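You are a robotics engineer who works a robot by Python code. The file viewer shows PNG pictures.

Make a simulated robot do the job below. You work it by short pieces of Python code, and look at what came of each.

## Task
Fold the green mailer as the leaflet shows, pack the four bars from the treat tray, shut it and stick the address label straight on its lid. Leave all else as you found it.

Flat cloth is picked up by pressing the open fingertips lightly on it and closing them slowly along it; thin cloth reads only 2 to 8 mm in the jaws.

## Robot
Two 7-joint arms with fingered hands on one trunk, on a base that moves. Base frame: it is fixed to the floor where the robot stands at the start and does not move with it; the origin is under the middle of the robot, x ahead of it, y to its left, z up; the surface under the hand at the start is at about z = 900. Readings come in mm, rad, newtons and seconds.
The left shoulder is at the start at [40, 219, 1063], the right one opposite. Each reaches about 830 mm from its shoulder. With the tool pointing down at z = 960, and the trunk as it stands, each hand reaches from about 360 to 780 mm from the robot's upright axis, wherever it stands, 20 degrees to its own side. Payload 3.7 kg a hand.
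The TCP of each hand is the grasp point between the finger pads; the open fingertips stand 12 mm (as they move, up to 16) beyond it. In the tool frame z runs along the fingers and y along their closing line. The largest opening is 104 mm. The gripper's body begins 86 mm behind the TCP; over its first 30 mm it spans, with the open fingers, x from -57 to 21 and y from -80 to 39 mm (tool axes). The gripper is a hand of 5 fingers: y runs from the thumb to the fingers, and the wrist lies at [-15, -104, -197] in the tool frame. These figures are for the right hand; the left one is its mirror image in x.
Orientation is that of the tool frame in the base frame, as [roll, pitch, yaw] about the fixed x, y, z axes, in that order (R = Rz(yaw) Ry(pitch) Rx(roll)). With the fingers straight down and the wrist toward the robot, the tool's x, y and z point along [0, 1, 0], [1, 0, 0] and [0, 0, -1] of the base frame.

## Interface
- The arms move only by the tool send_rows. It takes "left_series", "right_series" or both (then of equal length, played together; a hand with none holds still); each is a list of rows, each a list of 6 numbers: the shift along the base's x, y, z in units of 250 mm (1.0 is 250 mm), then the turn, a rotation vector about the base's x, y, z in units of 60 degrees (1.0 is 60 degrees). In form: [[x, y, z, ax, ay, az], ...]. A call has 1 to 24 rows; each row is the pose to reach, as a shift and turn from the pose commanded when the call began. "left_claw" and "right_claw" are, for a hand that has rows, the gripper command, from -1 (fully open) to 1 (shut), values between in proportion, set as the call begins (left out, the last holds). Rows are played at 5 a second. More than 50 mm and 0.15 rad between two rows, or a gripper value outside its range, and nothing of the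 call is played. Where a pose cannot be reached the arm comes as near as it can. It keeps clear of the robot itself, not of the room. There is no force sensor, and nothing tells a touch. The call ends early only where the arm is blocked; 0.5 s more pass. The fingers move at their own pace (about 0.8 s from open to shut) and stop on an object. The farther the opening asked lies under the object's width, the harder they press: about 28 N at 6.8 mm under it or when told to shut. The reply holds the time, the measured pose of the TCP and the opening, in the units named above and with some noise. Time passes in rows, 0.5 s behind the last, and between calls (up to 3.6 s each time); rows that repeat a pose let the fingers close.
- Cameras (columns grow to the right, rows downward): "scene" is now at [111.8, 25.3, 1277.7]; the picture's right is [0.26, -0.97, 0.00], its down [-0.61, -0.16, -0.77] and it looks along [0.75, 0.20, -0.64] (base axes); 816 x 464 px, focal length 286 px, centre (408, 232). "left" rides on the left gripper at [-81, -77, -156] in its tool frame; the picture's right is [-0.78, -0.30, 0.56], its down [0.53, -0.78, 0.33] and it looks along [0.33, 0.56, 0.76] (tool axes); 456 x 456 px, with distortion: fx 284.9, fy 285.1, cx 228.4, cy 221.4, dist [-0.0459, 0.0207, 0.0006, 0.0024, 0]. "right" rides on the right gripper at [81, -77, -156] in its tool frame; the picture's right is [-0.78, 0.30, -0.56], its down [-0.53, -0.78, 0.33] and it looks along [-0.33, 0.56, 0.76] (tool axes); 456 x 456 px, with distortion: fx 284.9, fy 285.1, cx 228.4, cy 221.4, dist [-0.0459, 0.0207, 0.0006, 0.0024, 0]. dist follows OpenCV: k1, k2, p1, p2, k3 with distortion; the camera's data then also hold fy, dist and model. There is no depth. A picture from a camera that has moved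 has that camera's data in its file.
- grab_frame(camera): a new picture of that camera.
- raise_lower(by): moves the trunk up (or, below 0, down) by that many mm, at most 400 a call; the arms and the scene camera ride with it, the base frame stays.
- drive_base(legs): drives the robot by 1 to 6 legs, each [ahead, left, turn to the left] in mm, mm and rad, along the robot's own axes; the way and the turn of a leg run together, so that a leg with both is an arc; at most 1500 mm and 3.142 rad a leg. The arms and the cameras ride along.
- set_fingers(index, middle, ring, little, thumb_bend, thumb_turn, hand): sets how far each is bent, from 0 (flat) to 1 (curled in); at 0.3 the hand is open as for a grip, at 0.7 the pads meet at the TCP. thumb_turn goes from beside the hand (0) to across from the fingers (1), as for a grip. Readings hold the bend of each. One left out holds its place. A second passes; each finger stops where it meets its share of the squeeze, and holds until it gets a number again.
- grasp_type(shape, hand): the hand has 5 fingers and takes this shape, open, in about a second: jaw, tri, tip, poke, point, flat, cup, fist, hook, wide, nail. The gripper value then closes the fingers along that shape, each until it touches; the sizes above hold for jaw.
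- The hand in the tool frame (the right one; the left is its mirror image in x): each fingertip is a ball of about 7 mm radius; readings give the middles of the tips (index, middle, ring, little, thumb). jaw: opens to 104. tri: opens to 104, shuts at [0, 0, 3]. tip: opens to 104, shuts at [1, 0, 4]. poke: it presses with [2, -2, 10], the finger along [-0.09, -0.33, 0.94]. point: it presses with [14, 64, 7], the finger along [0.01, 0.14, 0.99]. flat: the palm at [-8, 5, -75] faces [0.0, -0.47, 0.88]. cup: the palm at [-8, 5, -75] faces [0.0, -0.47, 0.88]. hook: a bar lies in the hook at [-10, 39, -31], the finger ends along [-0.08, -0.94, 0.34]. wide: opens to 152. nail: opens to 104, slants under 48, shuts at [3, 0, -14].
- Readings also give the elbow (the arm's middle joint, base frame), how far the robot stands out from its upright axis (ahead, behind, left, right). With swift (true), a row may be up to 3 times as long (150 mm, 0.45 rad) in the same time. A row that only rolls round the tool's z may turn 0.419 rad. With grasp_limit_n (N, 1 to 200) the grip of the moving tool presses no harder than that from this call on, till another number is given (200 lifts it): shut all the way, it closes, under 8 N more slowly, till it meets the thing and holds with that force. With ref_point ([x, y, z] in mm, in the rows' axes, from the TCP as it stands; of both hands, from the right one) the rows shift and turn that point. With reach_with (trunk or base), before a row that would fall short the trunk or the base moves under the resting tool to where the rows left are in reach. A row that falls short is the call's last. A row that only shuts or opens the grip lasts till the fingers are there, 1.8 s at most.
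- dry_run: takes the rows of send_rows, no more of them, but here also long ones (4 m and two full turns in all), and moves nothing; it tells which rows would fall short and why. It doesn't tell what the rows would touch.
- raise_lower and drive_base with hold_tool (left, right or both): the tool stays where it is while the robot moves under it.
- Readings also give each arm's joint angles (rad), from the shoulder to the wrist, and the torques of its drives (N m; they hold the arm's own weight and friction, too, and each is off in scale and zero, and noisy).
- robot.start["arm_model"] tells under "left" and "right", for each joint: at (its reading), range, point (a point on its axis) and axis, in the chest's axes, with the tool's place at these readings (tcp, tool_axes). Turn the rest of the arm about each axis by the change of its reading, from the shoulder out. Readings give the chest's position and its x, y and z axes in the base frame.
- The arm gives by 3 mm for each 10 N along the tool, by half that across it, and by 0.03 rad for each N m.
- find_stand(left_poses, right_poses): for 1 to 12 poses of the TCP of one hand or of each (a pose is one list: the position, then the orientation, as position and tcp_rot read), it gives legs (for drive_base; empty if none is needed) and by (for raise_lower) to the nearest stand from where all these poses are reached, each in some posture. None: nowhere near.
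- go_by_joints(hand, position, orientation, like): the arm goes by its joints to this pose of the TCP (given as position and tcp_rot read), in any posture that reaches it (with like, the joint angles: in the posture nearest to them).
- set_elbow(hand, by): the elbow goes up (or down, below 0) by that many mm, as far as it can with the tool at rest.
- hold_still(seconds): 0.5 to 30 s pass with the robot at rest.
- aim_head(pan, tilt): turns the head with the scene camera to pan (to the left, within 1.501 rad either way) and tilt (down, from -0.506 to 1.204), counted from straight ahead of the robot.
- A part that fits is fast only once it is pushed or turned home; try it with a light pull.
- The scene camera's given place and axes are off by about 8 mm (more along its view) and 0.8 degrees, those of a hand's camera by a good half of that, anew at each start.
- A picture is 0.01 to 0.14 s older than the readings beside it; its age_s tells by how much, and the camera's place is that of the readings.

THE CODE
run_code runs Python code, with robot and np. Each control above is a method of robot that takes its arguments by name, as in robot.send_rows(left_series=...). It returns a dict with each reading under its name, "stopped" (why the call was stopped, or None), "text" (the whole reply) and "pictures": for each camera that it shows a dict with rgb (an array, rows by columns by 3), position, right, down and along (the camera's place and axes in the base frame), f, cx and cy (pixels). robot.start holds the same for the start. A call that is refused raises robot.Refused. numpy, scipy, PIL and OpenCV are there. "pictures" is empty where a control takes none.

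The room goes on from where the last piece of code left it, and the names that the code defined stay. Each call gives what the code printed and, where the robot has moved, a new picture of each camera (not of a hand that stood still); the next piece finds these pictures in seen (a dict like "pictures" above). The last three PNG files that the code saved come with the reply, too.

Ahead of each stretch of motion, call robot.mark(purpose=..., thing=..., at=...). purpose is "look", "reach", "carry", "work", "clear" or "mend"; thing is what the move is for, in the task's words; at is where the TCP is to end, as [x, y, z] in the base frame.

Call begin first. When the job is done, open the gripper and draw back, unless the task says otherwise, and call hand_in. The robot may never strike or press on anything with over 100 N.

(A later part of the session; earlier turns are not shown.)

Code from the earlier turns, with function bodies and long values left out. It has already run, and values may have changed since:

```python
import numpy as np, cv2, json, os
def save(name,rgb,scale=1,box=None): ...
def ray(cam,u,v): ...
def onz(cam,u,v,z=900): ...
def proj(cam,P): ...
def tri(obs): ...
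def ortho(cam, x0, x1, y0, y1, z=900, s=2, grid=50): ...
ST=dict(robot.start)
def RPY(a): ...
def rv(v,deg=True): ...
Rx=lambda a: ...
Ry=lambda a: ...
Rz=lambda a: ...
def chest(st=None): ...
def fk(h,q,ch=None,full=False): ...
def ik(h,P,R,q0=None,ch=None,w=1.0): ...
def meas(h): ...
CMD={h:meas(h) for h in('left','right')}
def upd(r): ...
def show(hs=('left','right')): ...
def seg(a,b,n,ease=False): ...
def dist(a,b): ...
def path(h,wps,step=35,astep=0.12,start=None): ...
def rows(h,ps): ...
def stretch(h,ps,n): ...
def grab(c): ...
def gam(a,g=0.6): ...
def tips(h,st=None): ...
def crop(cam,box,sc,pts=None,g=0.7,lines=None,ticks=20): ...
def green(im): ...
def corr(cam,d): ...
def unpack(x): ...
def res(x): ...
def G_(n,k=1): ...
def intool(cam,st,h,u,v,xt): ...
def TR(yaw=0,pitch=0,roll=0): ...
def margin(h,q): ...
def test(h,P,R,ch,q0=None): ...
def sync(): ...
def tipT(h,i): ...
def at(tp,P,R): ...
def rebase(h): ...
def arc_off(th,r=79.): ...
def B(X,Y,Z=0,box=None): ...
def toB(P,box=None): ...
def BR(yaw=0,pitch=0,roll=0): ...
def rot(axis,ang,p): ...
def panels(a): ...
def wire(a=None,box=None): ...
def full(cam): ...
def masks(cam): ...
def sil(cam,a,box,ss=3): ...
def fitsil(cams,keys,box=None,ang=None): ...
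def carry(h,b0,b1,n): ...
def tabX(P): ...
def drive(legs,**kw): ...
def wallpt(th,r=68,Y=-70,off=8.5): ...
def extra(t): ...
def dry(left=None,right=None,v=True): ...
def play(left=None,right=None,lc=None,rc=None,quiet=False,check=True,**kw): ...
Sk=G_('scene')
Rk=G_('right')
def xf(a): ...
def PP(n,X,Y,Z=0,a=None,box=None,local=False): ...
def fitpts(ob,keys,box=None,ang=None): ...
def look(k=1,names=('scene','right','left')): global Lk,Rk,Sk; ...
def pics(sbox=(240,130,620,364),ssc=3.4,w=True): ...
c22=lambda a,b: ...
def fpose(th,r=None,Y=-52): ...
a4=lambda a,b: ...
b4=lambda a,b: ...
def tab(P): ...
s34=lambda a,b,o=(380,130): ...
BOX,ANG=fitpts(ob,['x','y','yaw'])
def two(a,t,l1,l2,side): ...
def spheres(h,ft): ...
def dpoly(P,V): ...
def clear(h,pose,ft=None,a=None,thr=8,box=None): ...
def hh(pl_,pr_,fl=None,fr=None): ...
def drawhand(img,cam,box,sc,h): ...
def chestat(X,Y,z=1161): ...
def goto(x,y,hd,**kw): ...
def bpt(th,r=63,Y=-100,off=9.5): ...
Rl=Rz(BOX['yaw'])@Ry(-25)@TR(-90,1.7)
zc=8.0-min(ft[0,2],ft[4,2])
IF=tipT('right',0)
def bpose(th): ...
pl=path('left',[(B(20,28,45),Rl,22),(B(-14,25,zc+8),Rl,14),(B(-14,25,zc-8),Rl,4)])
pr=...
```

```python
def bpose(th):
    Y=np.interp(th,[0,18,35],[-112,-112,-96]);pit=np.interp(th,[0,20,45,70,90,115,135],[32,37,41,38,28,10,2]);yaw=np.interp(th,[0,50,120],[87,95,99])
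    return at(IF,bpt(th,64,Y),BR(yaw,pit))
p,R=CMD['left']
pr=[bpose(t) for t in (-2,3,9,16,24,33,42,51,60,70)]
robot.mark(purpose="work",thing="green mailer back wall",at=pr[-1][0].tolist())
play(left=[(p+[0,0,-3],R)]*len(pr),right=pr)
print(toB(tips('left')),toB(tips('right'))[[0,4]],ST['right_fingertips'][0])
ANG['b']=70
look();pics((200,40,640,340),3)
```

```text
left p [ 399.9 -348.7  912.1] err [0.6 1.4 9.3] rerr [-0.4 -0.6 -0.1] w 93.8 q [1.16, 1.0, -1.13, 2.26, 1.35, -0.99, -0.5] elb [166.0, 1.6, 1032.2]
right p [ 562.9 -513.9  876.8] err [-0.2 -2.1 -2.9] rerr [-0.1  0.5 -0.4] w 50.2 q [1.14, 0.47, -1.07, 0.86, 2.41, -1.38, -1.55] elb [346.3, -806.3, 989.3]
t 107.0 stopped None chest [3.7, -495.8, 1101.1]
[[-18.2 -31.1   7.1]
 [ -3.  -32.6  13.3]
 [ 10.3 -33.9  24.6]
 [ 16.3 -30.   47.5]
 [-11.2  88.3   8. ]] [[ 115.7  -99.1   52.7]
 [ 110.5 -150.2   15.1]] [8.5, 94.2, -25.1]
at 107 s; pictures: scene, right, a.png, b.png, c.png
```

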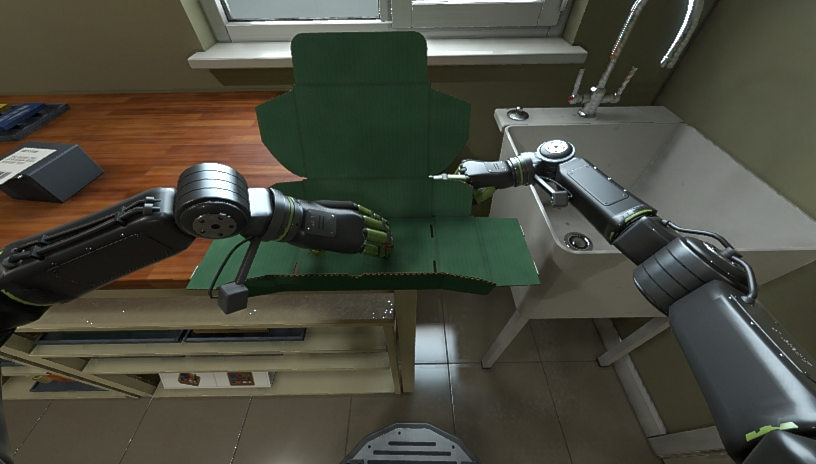

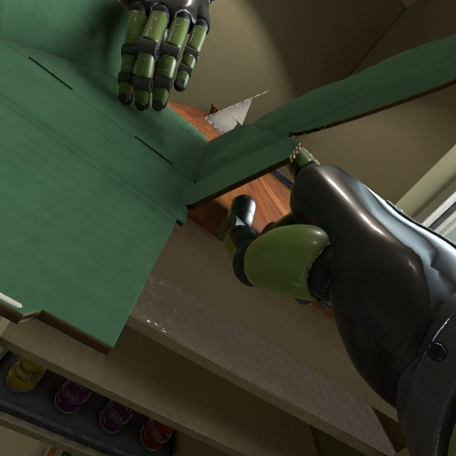

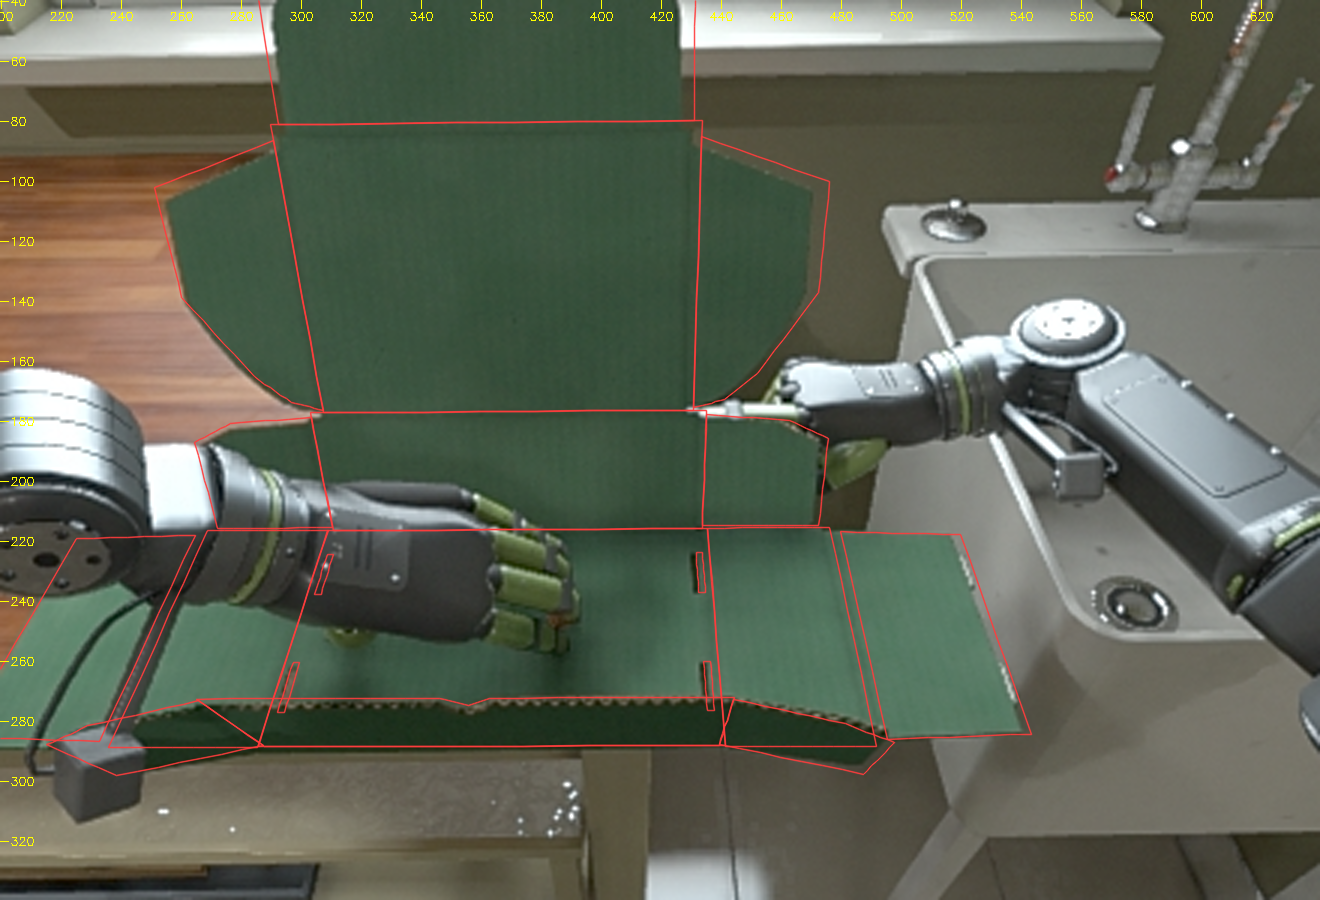

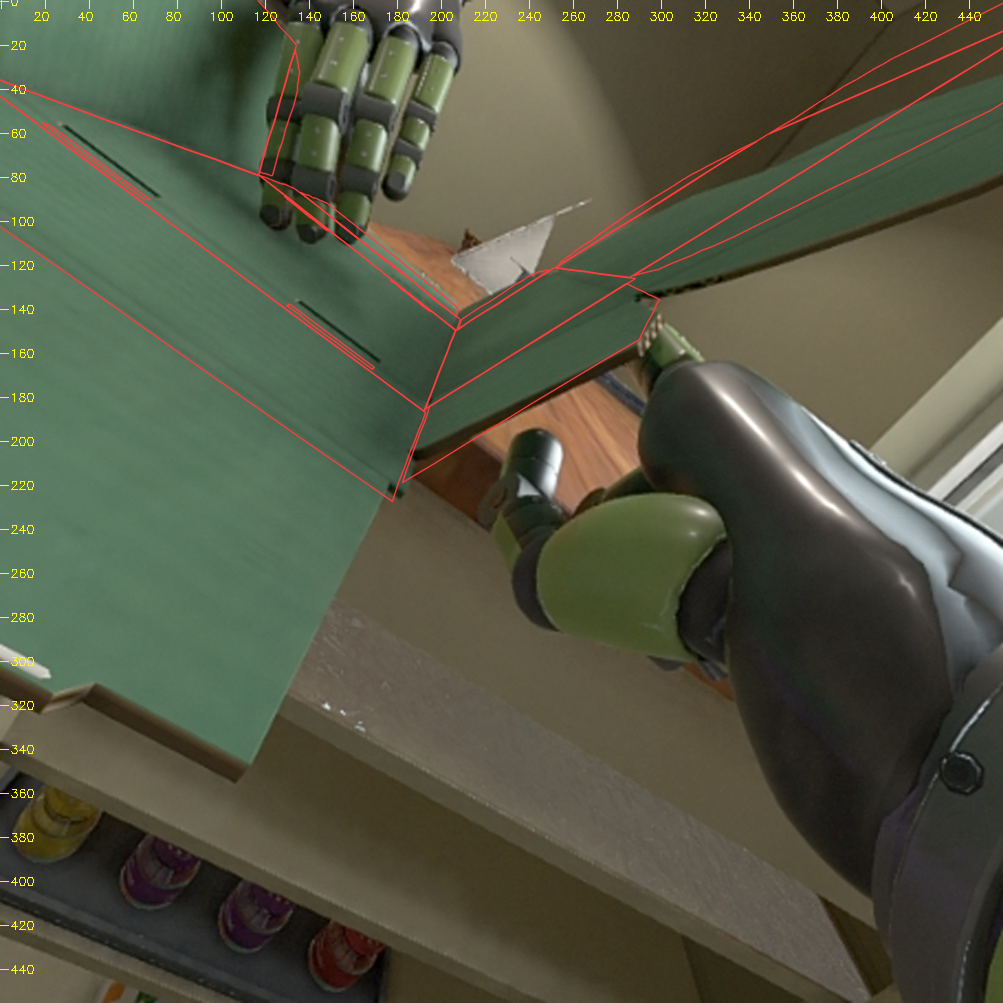

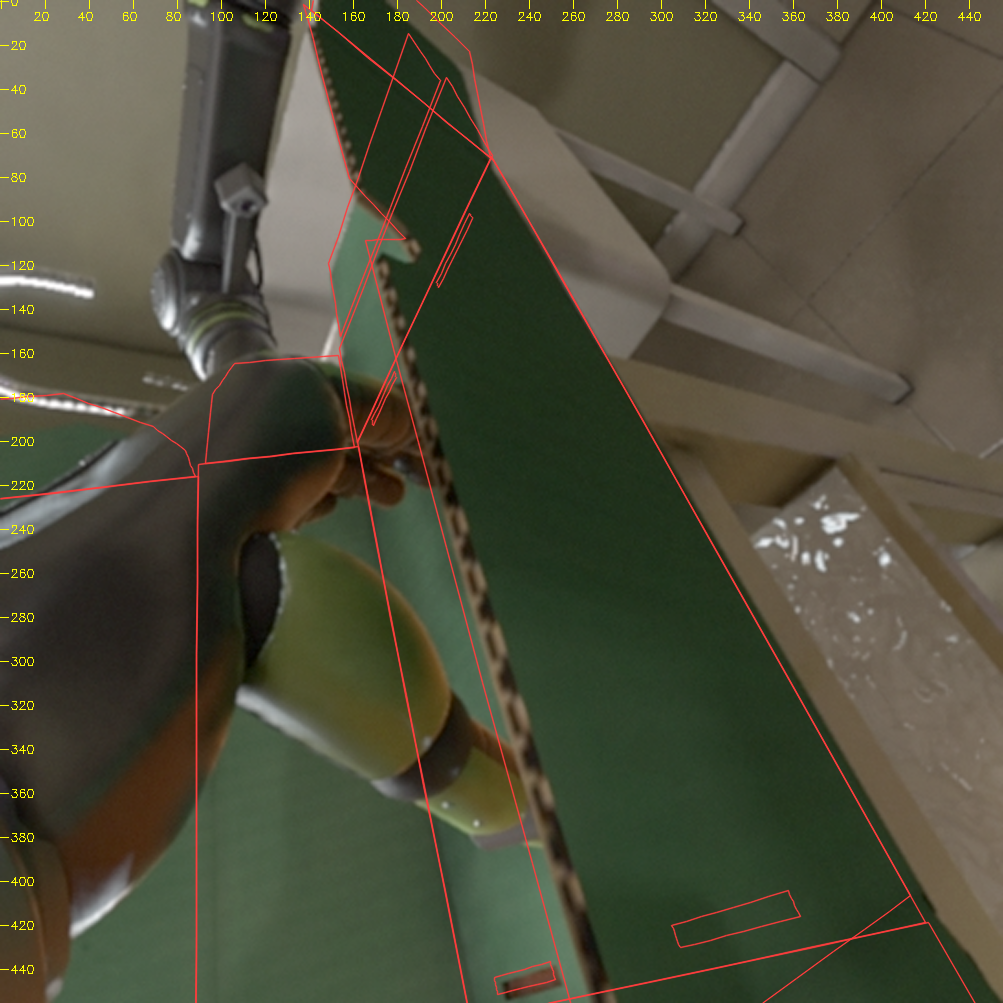

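```python
pr=[bpose(t) for t in (78,86,94,101,108,114,120,126)]
robot.mark(purpose="work",thing="green mailer back wall",at=pr[-1][0].tolist())
play(right=pr)
print(toB(tips('left')),toB(tips('right'))[[0,4]],ST['right_fingertips'][0])
ANG['b']=120;ANG['lid']=-3
look();pics((140,40,640,400),2.6)
```

```text
right p [ 512.2 -551.   924. ] err [-2.1 -2.2 -0.7] rerr [ 0.2  0.  -0.5] w 54.1 q [1.4, 0.65, -1.26, 1.38, 2.04, -1.35, -1.05] elb [341.4, -855.7, 1063.0]
t 109.4 stopped None chest [3.3, -496.8, 1101.2]
[[-18.5 -31.    7.2]
 [ -3.3 -32.4  13.4]
 [ 10.  -33.7  24.7]
 [ 16.  -29.8  47.6]
 [-11.2  87.8   9.4]] [[  54.8  -93.6   61.9]
 [  53.9 -162.7   51.8]] [5.7, 99.6, -30.0]
at 110 s; pictures: scene, right, a.png, b.png, c.png
```

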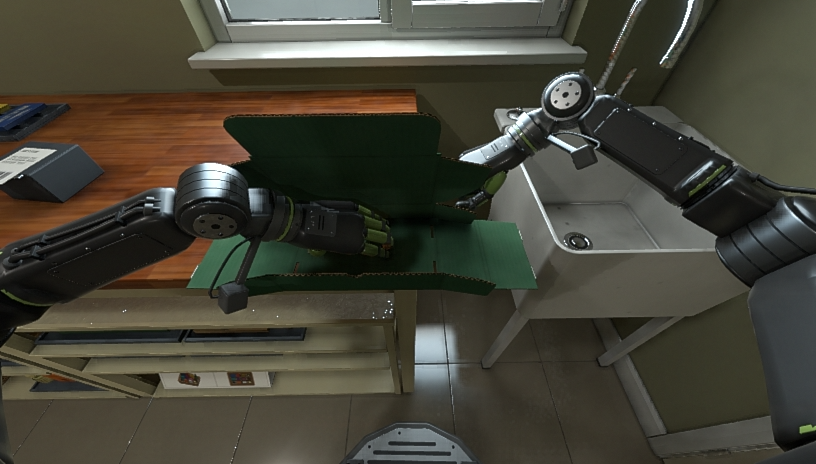

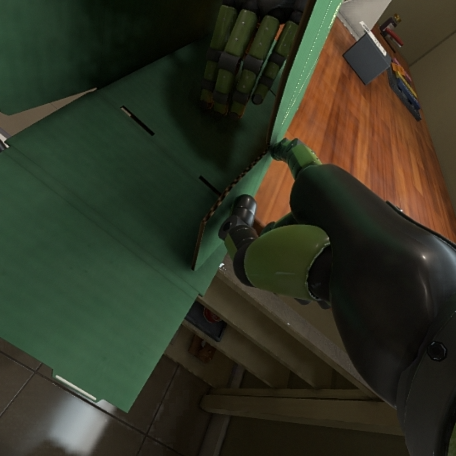

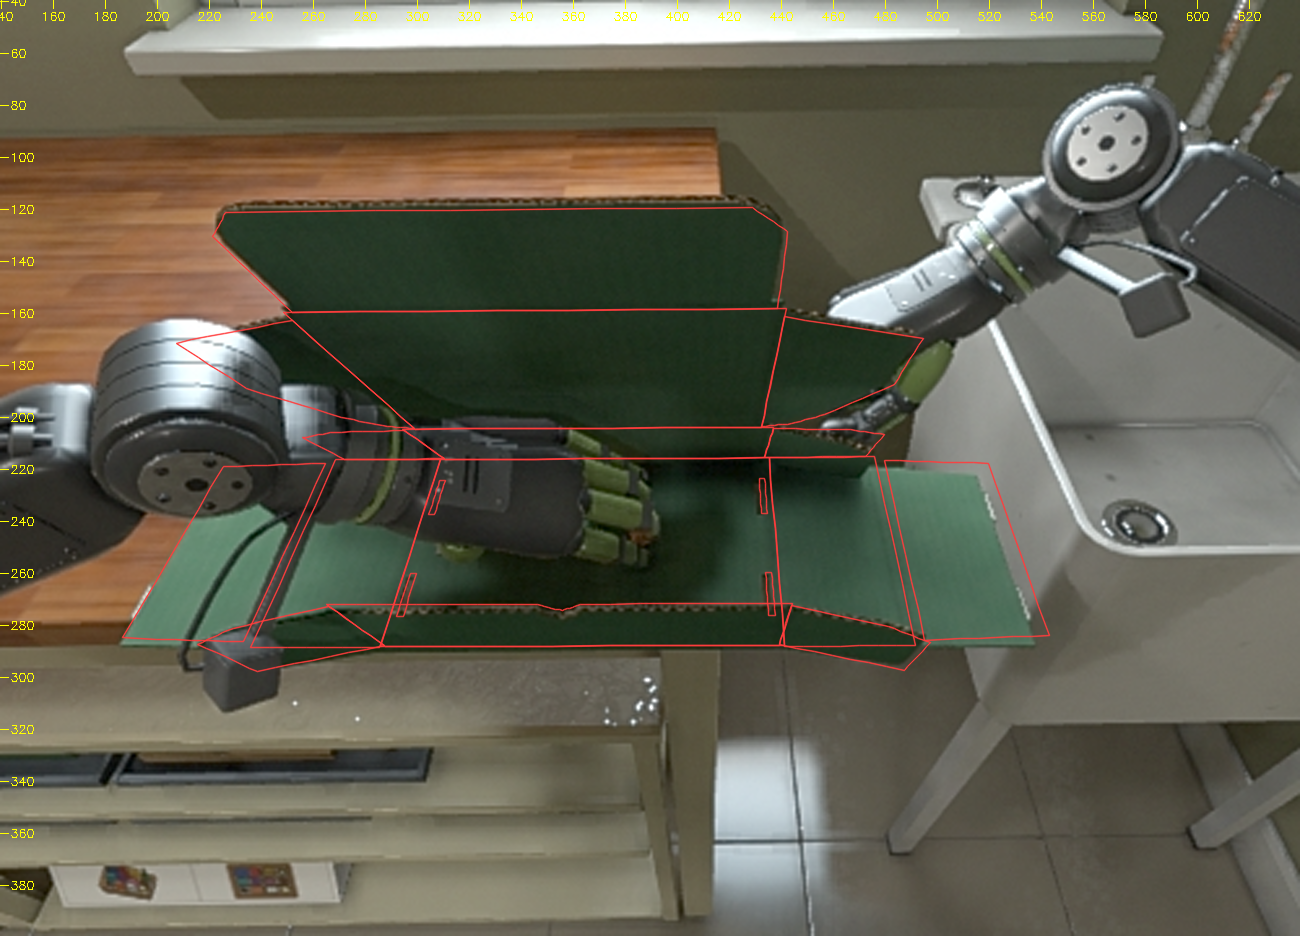

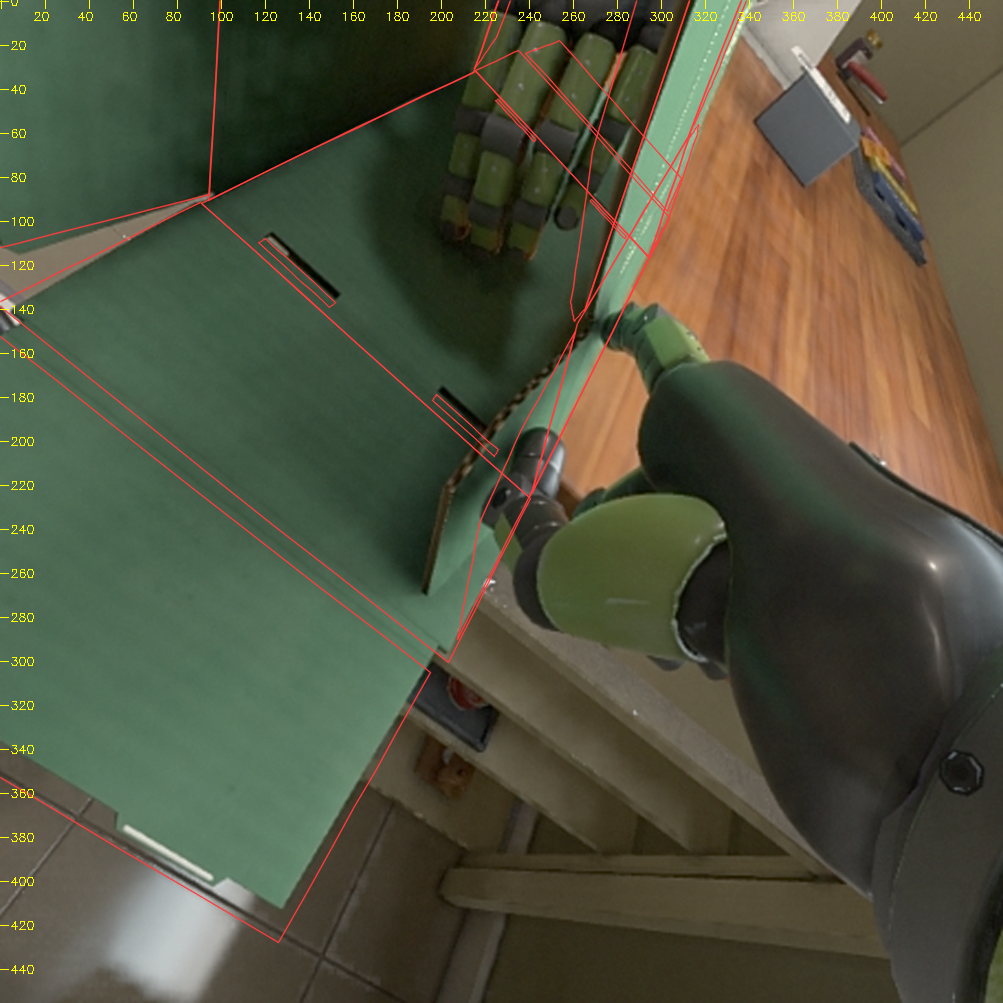

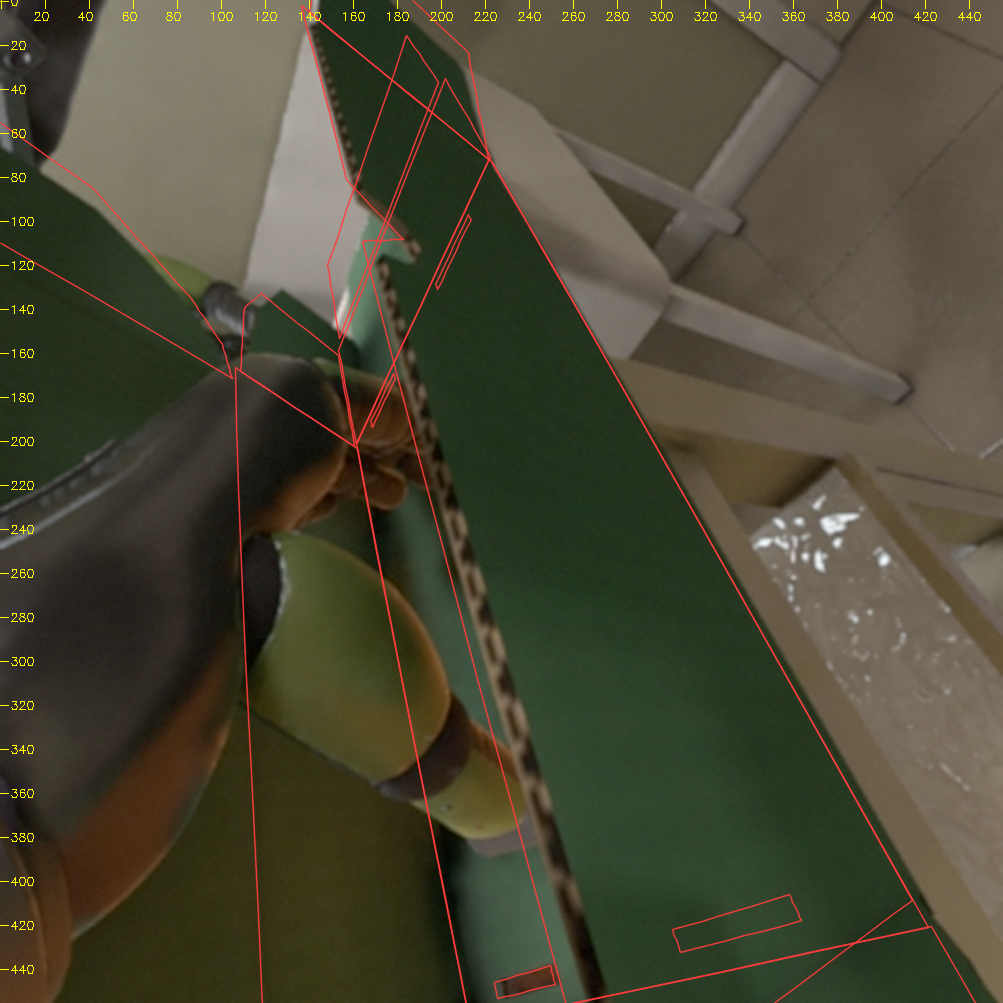

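```python
pr=[bpose(t) for t in (118,110,102,93,84,74,64,54,44)]
robot.mark(purpose="clear",thing="green mailer back wall",at=pr[-1][0].tolist())
play(right=pr)
print(toB(tips('right'))[[0,4]],ST['right_fingertips'][0])
ANG['b']=60
look();pics((140,0,640,360),2.6)
```

```text
right p [ 578.8 -505.2  856.4] err [-3.2  1.  -1.2] rerr [ 0.1 -0.1  0.1] w 50.0 q [1.12, 0.36, -1.0, 0.65, 2.38, -1.44, -1.66] elb [349.8, -774.6, 982.8]
t 112.2 stopped None chest [3.3, -495.7, 1103.3]
[[ 129.9  -94.3   36.9]
 [ 127.7 -145.9   -5.2]] [12.0, 96.9, -25.2]
at 112 s; pictures: scene, right, a.png, b.png, c.png
```

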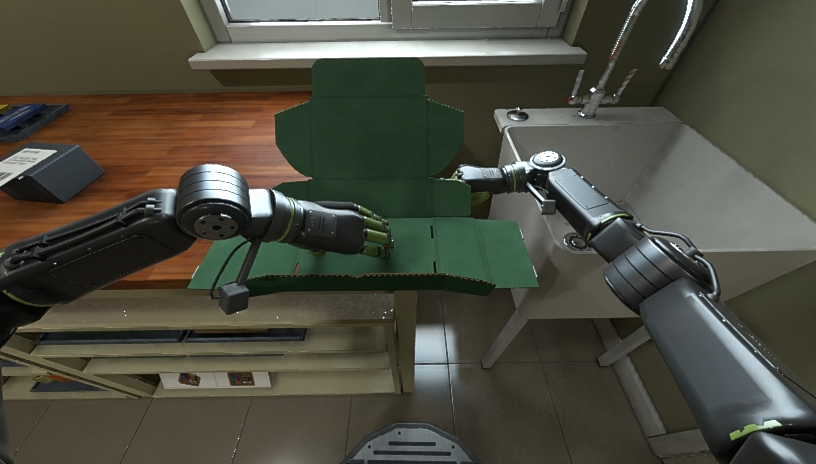

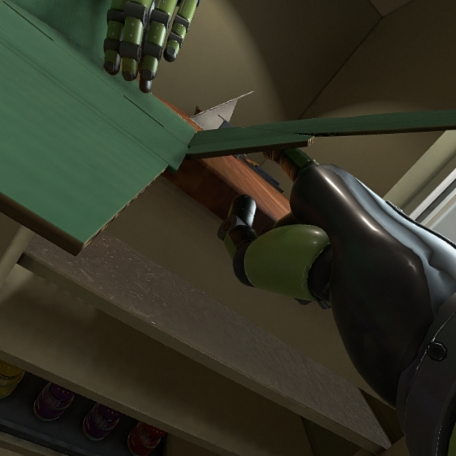

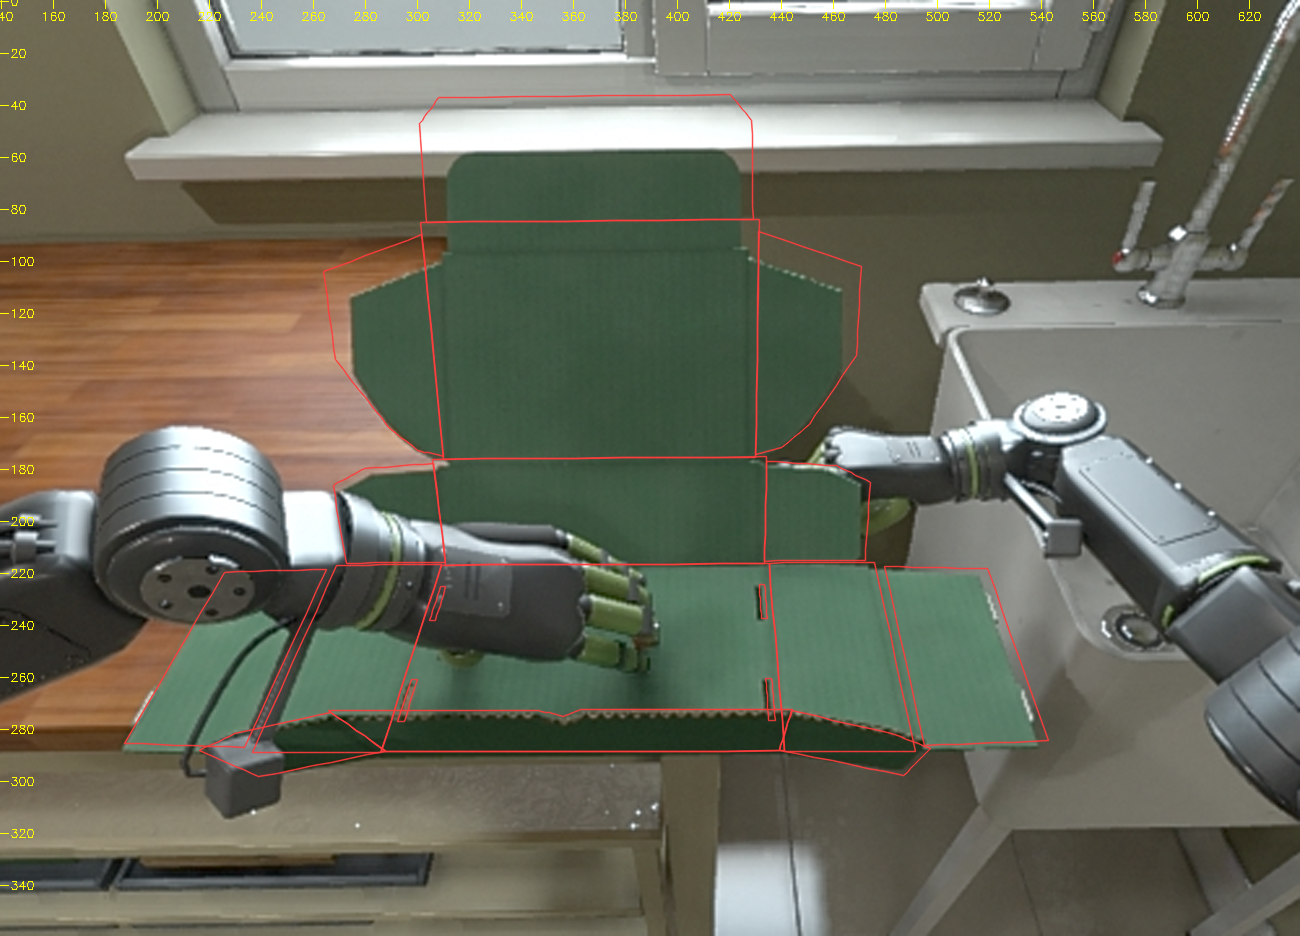

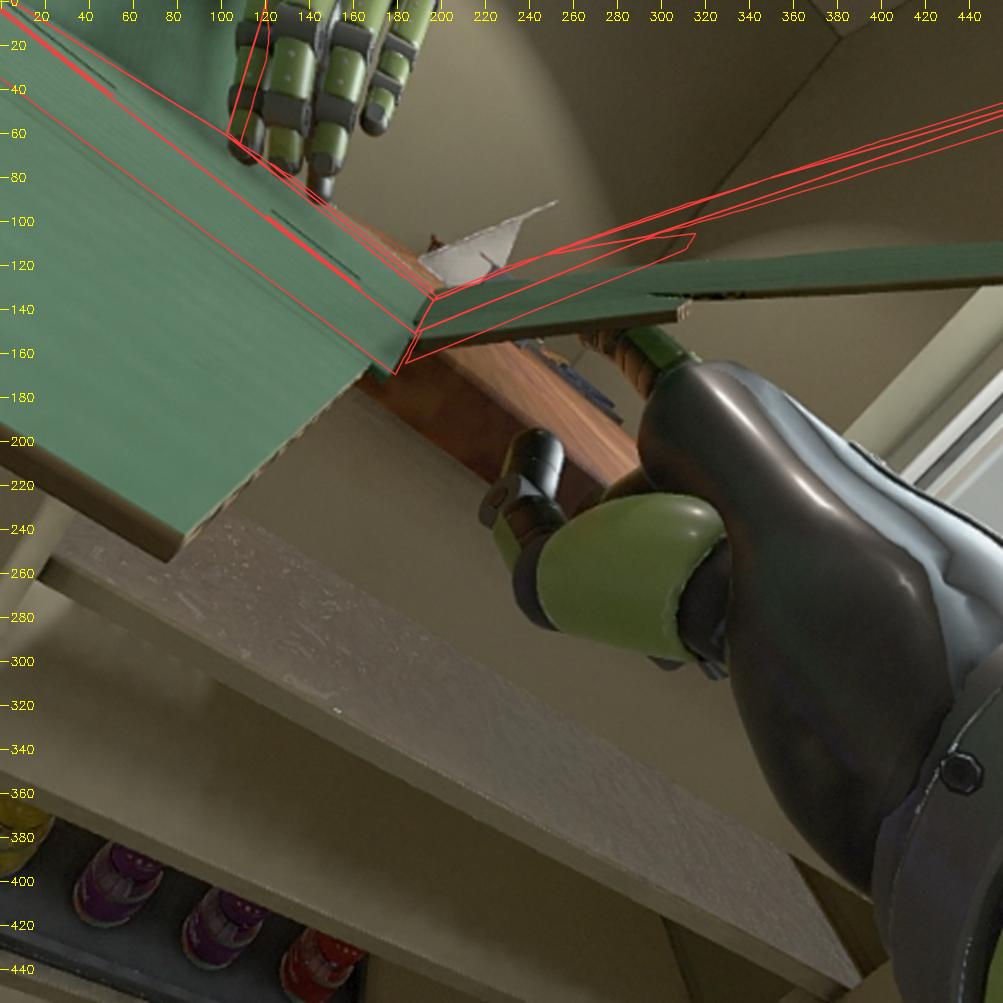

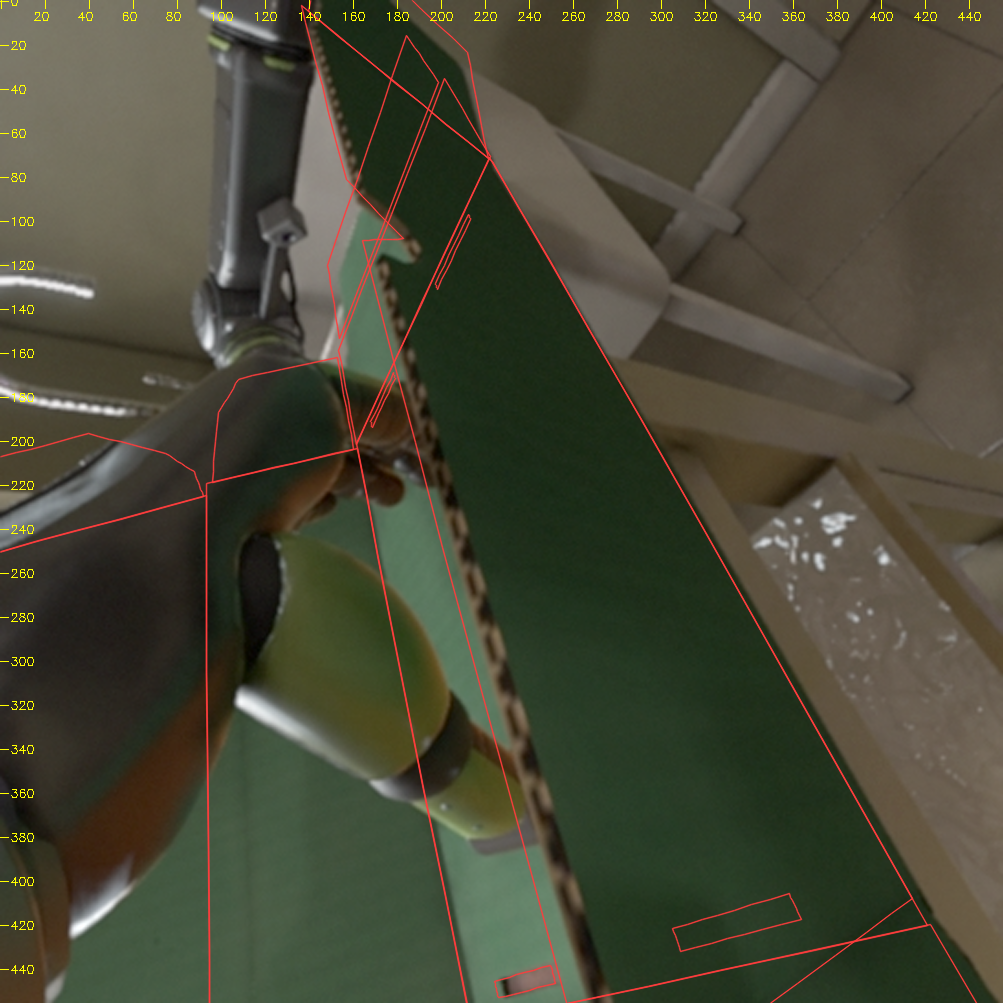

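```python
s26=lambda a,b,o=(140,0):(o[0]+a/2.6-.3,o[1]+b/2.6-.3)
ob=[(Sk,'lfL',285,181.5,s26(351,298)),(Sk,'lfR',285,-181.5,s26(841,290)),(Sk,'t',386.5,93,s26(472,152)),(Sk,'t',386.5,-93,s26(715,150)),(Sk,'lid',314.5,110,s26(443,254)),(Sk,'lid',314.5,-110,s26(746,248)),(Sk,'b',159.5,112.5,s26(447,463)),(Sk,'b',159.5,-112.5,s26(750,461)),(Rk,'b',159.5,-112.5,c22(652,296)),(Rk,'beR',141,-196,c22(678,308)),(Rk,'beR',82,-196,c22(420,338)),(Sk,'iL',-73.5,286.5,s26(123,750)),(Sk,'iR',-73.5,-286.5,s26(1037,745)),(Rk,'iR',73.5,-286.5,c22(183,535)),(Sk,'floor',58.5,-117.5,s26(759,586)),(Sk,'floor',-25.5,-117.5,s26(765,680))]
BOX,ANG=fitpts(ob,['x','y','yaw','b','lid','t','beR','sR']);print(BOX,ANG)
```

```text
res [[0.3, -1.6], [-0.7, -0.9], [-1.8, 0.6], [1.4, 0.0], [1.5, -0.4], [-1.4, 0.4], [-0.1, -0.6], [-0.8, -1.2], [-1.2, 1.1], [3.7, -0.7], [-8.8, 0.9], [-2.6, 0.1], [2.1, -0.7], [-0.1, 0.0], [-0.7, -0.1], [-0.2, -0.2]]
{'c': array([ 413.2, -370.8,  902. ]), 'yaw': np.float64(7.22195249050699)} {'f': 75.5, 'feL': -12, 'feR': -12, 'b': np.float64(44.817019727942686), 'lid': np.float64(-3.0239968064269753), 't': np.float64(1.7274031461524595), 'beR': np.float64(3.145819365055777), 'sR': np.float64(-1.1560770252475574)}
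at 112 s; pictures: none, as the robot has not moved
```

```python
def bpose(th):
    Y=np.interp(th,[0,18,35],[-112,-112,-96]);pit=np.interp(th,[0,20,45,70,90,115,135],[32,37,41,38,28,10,2]);yaw=np.interp(th,[0,50,90,135],[87,95,100,108])
    return at(IF,bpt(th,64,Y),BR(yaw,pit))
pr=[bpose(t) for t in (52,63,74,85,94,102,109,116,123,130,136)]
robot.mark(purpose="work",thing="green mailer back wall",at=pr[-1][0].tolist())
play(right=pr)
print(toB(tips('left')),toB(tips('right'))[[0,4]],ST['right_fingertips'][0],ST['right_joint torques'])
ANG.update(b=128,lid=-5)
look();pics((140,40,640,400),2.6)
```

```text
right p [ 519.5 -545.3  921.7] err [ 2.2 -4.  -2.9] rerr [ 0.2  0.3 -1.4] w 56.0 q [1.44, 0.55, -1.29, 1.25, 2.04, -1.48, -1.19] elb [359.0, -826.5, 1072.1]
t 115.2 stopped None chest [3.6, -496.6, 1105.8]
[[-16.2 -33.6   7.5]
 [ -1.  -35.3  13.7]
 [ 12.3 -36.7  24.9]
 [ 18.4 -32.9  47.8]
 [ -7.3  85.1   9.5]] [[  44.9  -93.    55.4]
 [  57.9 -163.4   48. ]] [10.4, 102.0, -31.5] [15.62, -2.99, 3.05, 3.47, 1.24, -1.23, -0.16]
at 115 s; pictures: scene, right, a.png, b.png, c.png
```

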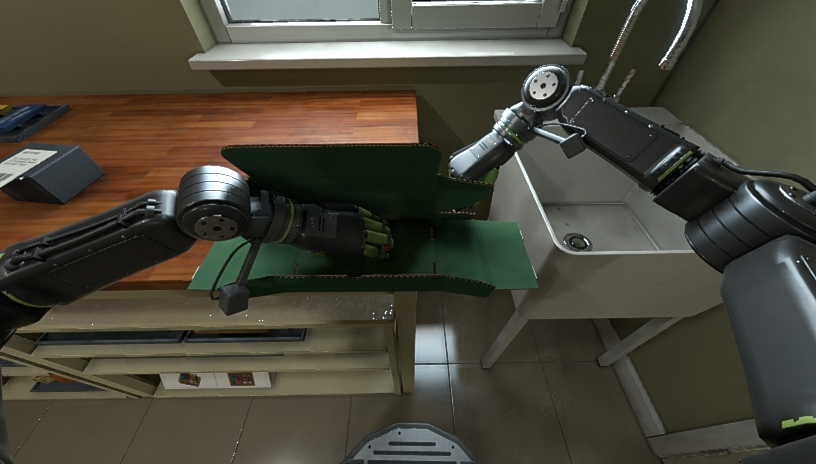

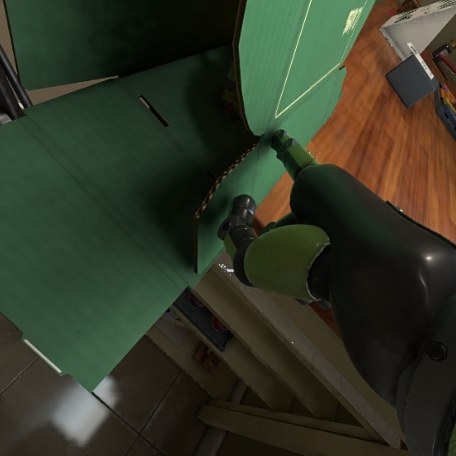

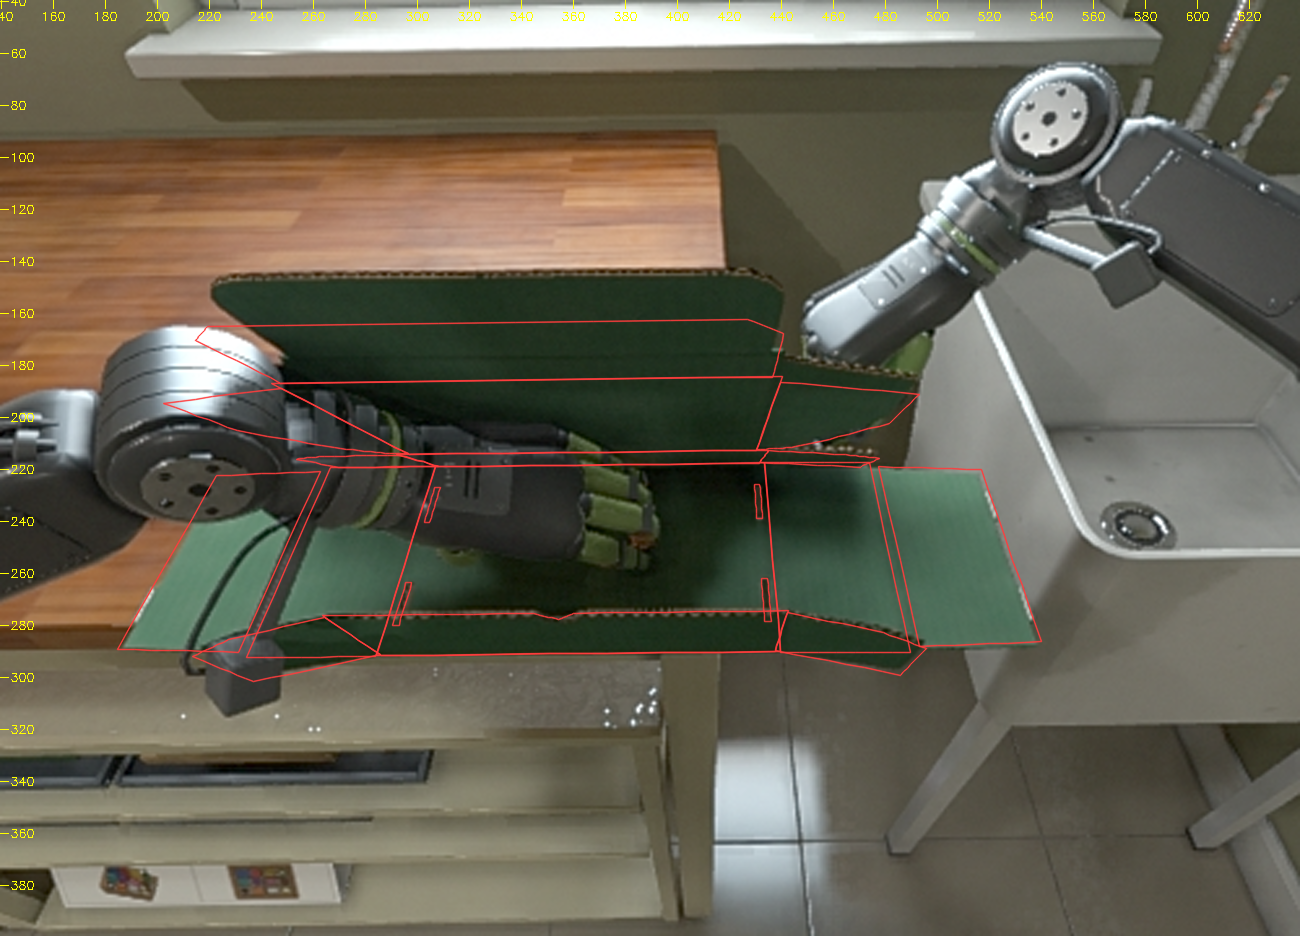

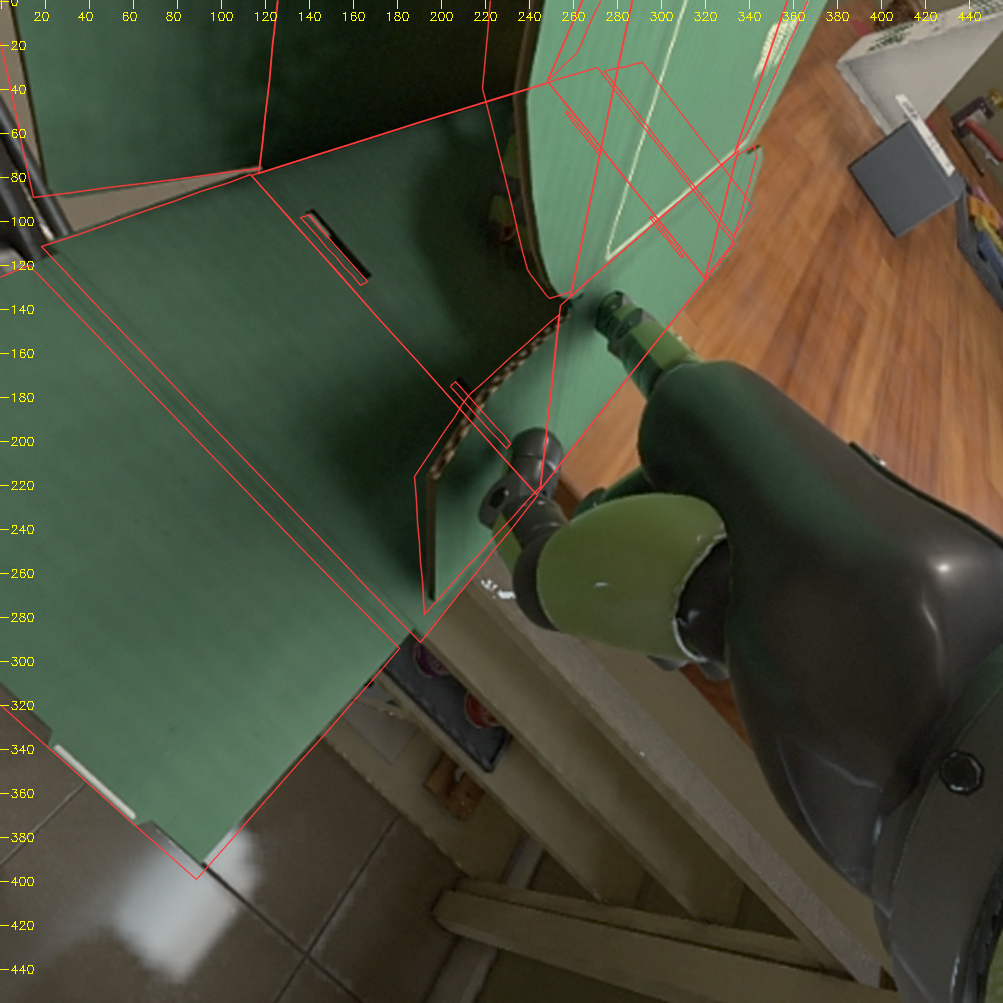

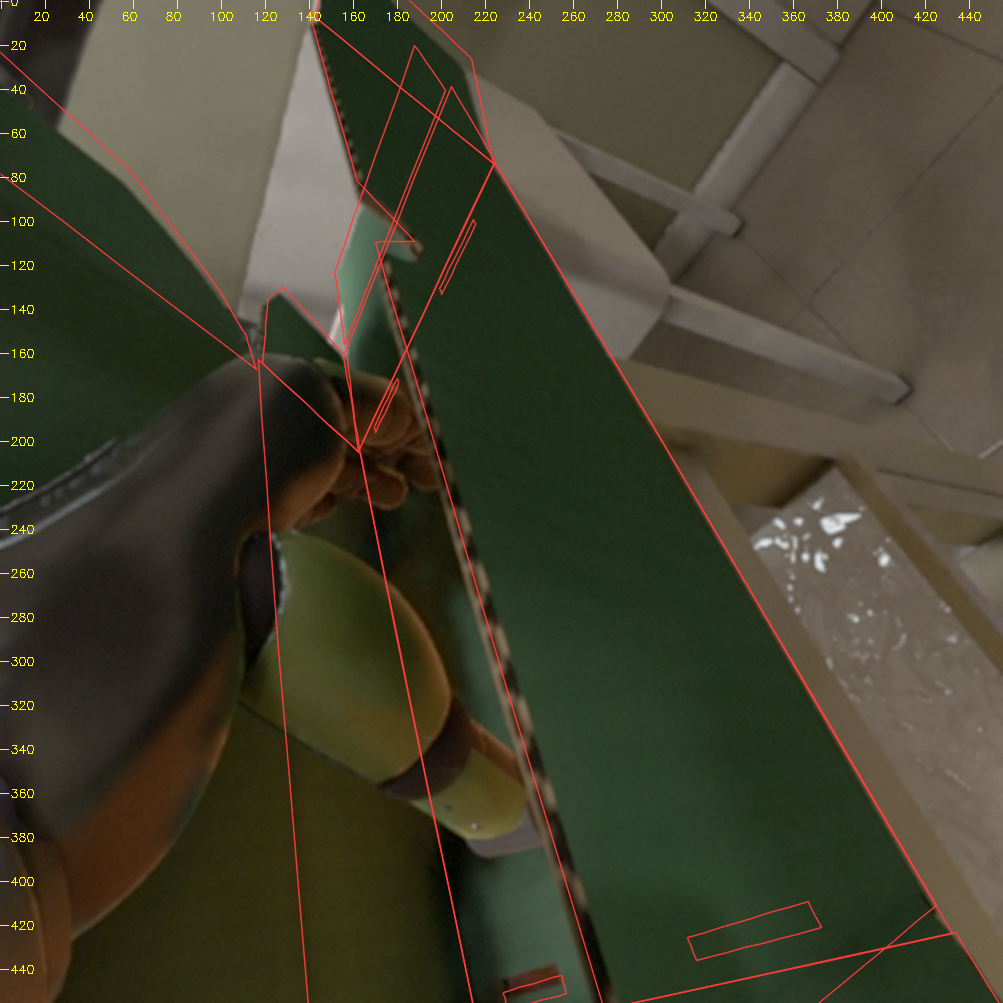

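```python
upd(robot.hold_still(seconds=20));print(ST['right_fingertips'][0],meas('right')[0]-CMD['right'][0])
pr=[bpose(t) for t in (129,120,111,102,93,84,74,64,54,44)]
robot.mark(purpose="clear",thing="green mailer back wall",at=pr[-1][0].tolist())
play(right=pr)
print(toB(tips('right'))[[0,4]],ST['right_fingertips'][0])
ANG.update(b=55,lid=-5)
look();pics((140,0,640,360),2.6)
```

```text
[11.8, 100.3, -28.4] [ 3.2 -2.5 -1.8]
right p [ 579.7 -502.9  855.6] err [-0.5 -0.6 -2. ] rerr [ 0.2 -0.1  0.1] w 50.4 q [1.13, 0.35, -1.03, 0.61, 2.4, -1.45, -1.68] elb [354.4, -771.3, 984.6]
t 139.8 stopped None chest [2.5, -497.0, 1104.6]
[[ 132.2  -97.    35.6]
 [ 130.1 -147.9   -6. ]] [12.2, 96.1, -25.1]
at 140 s; pictures: scene, right, a.png, b.png, c.png
```

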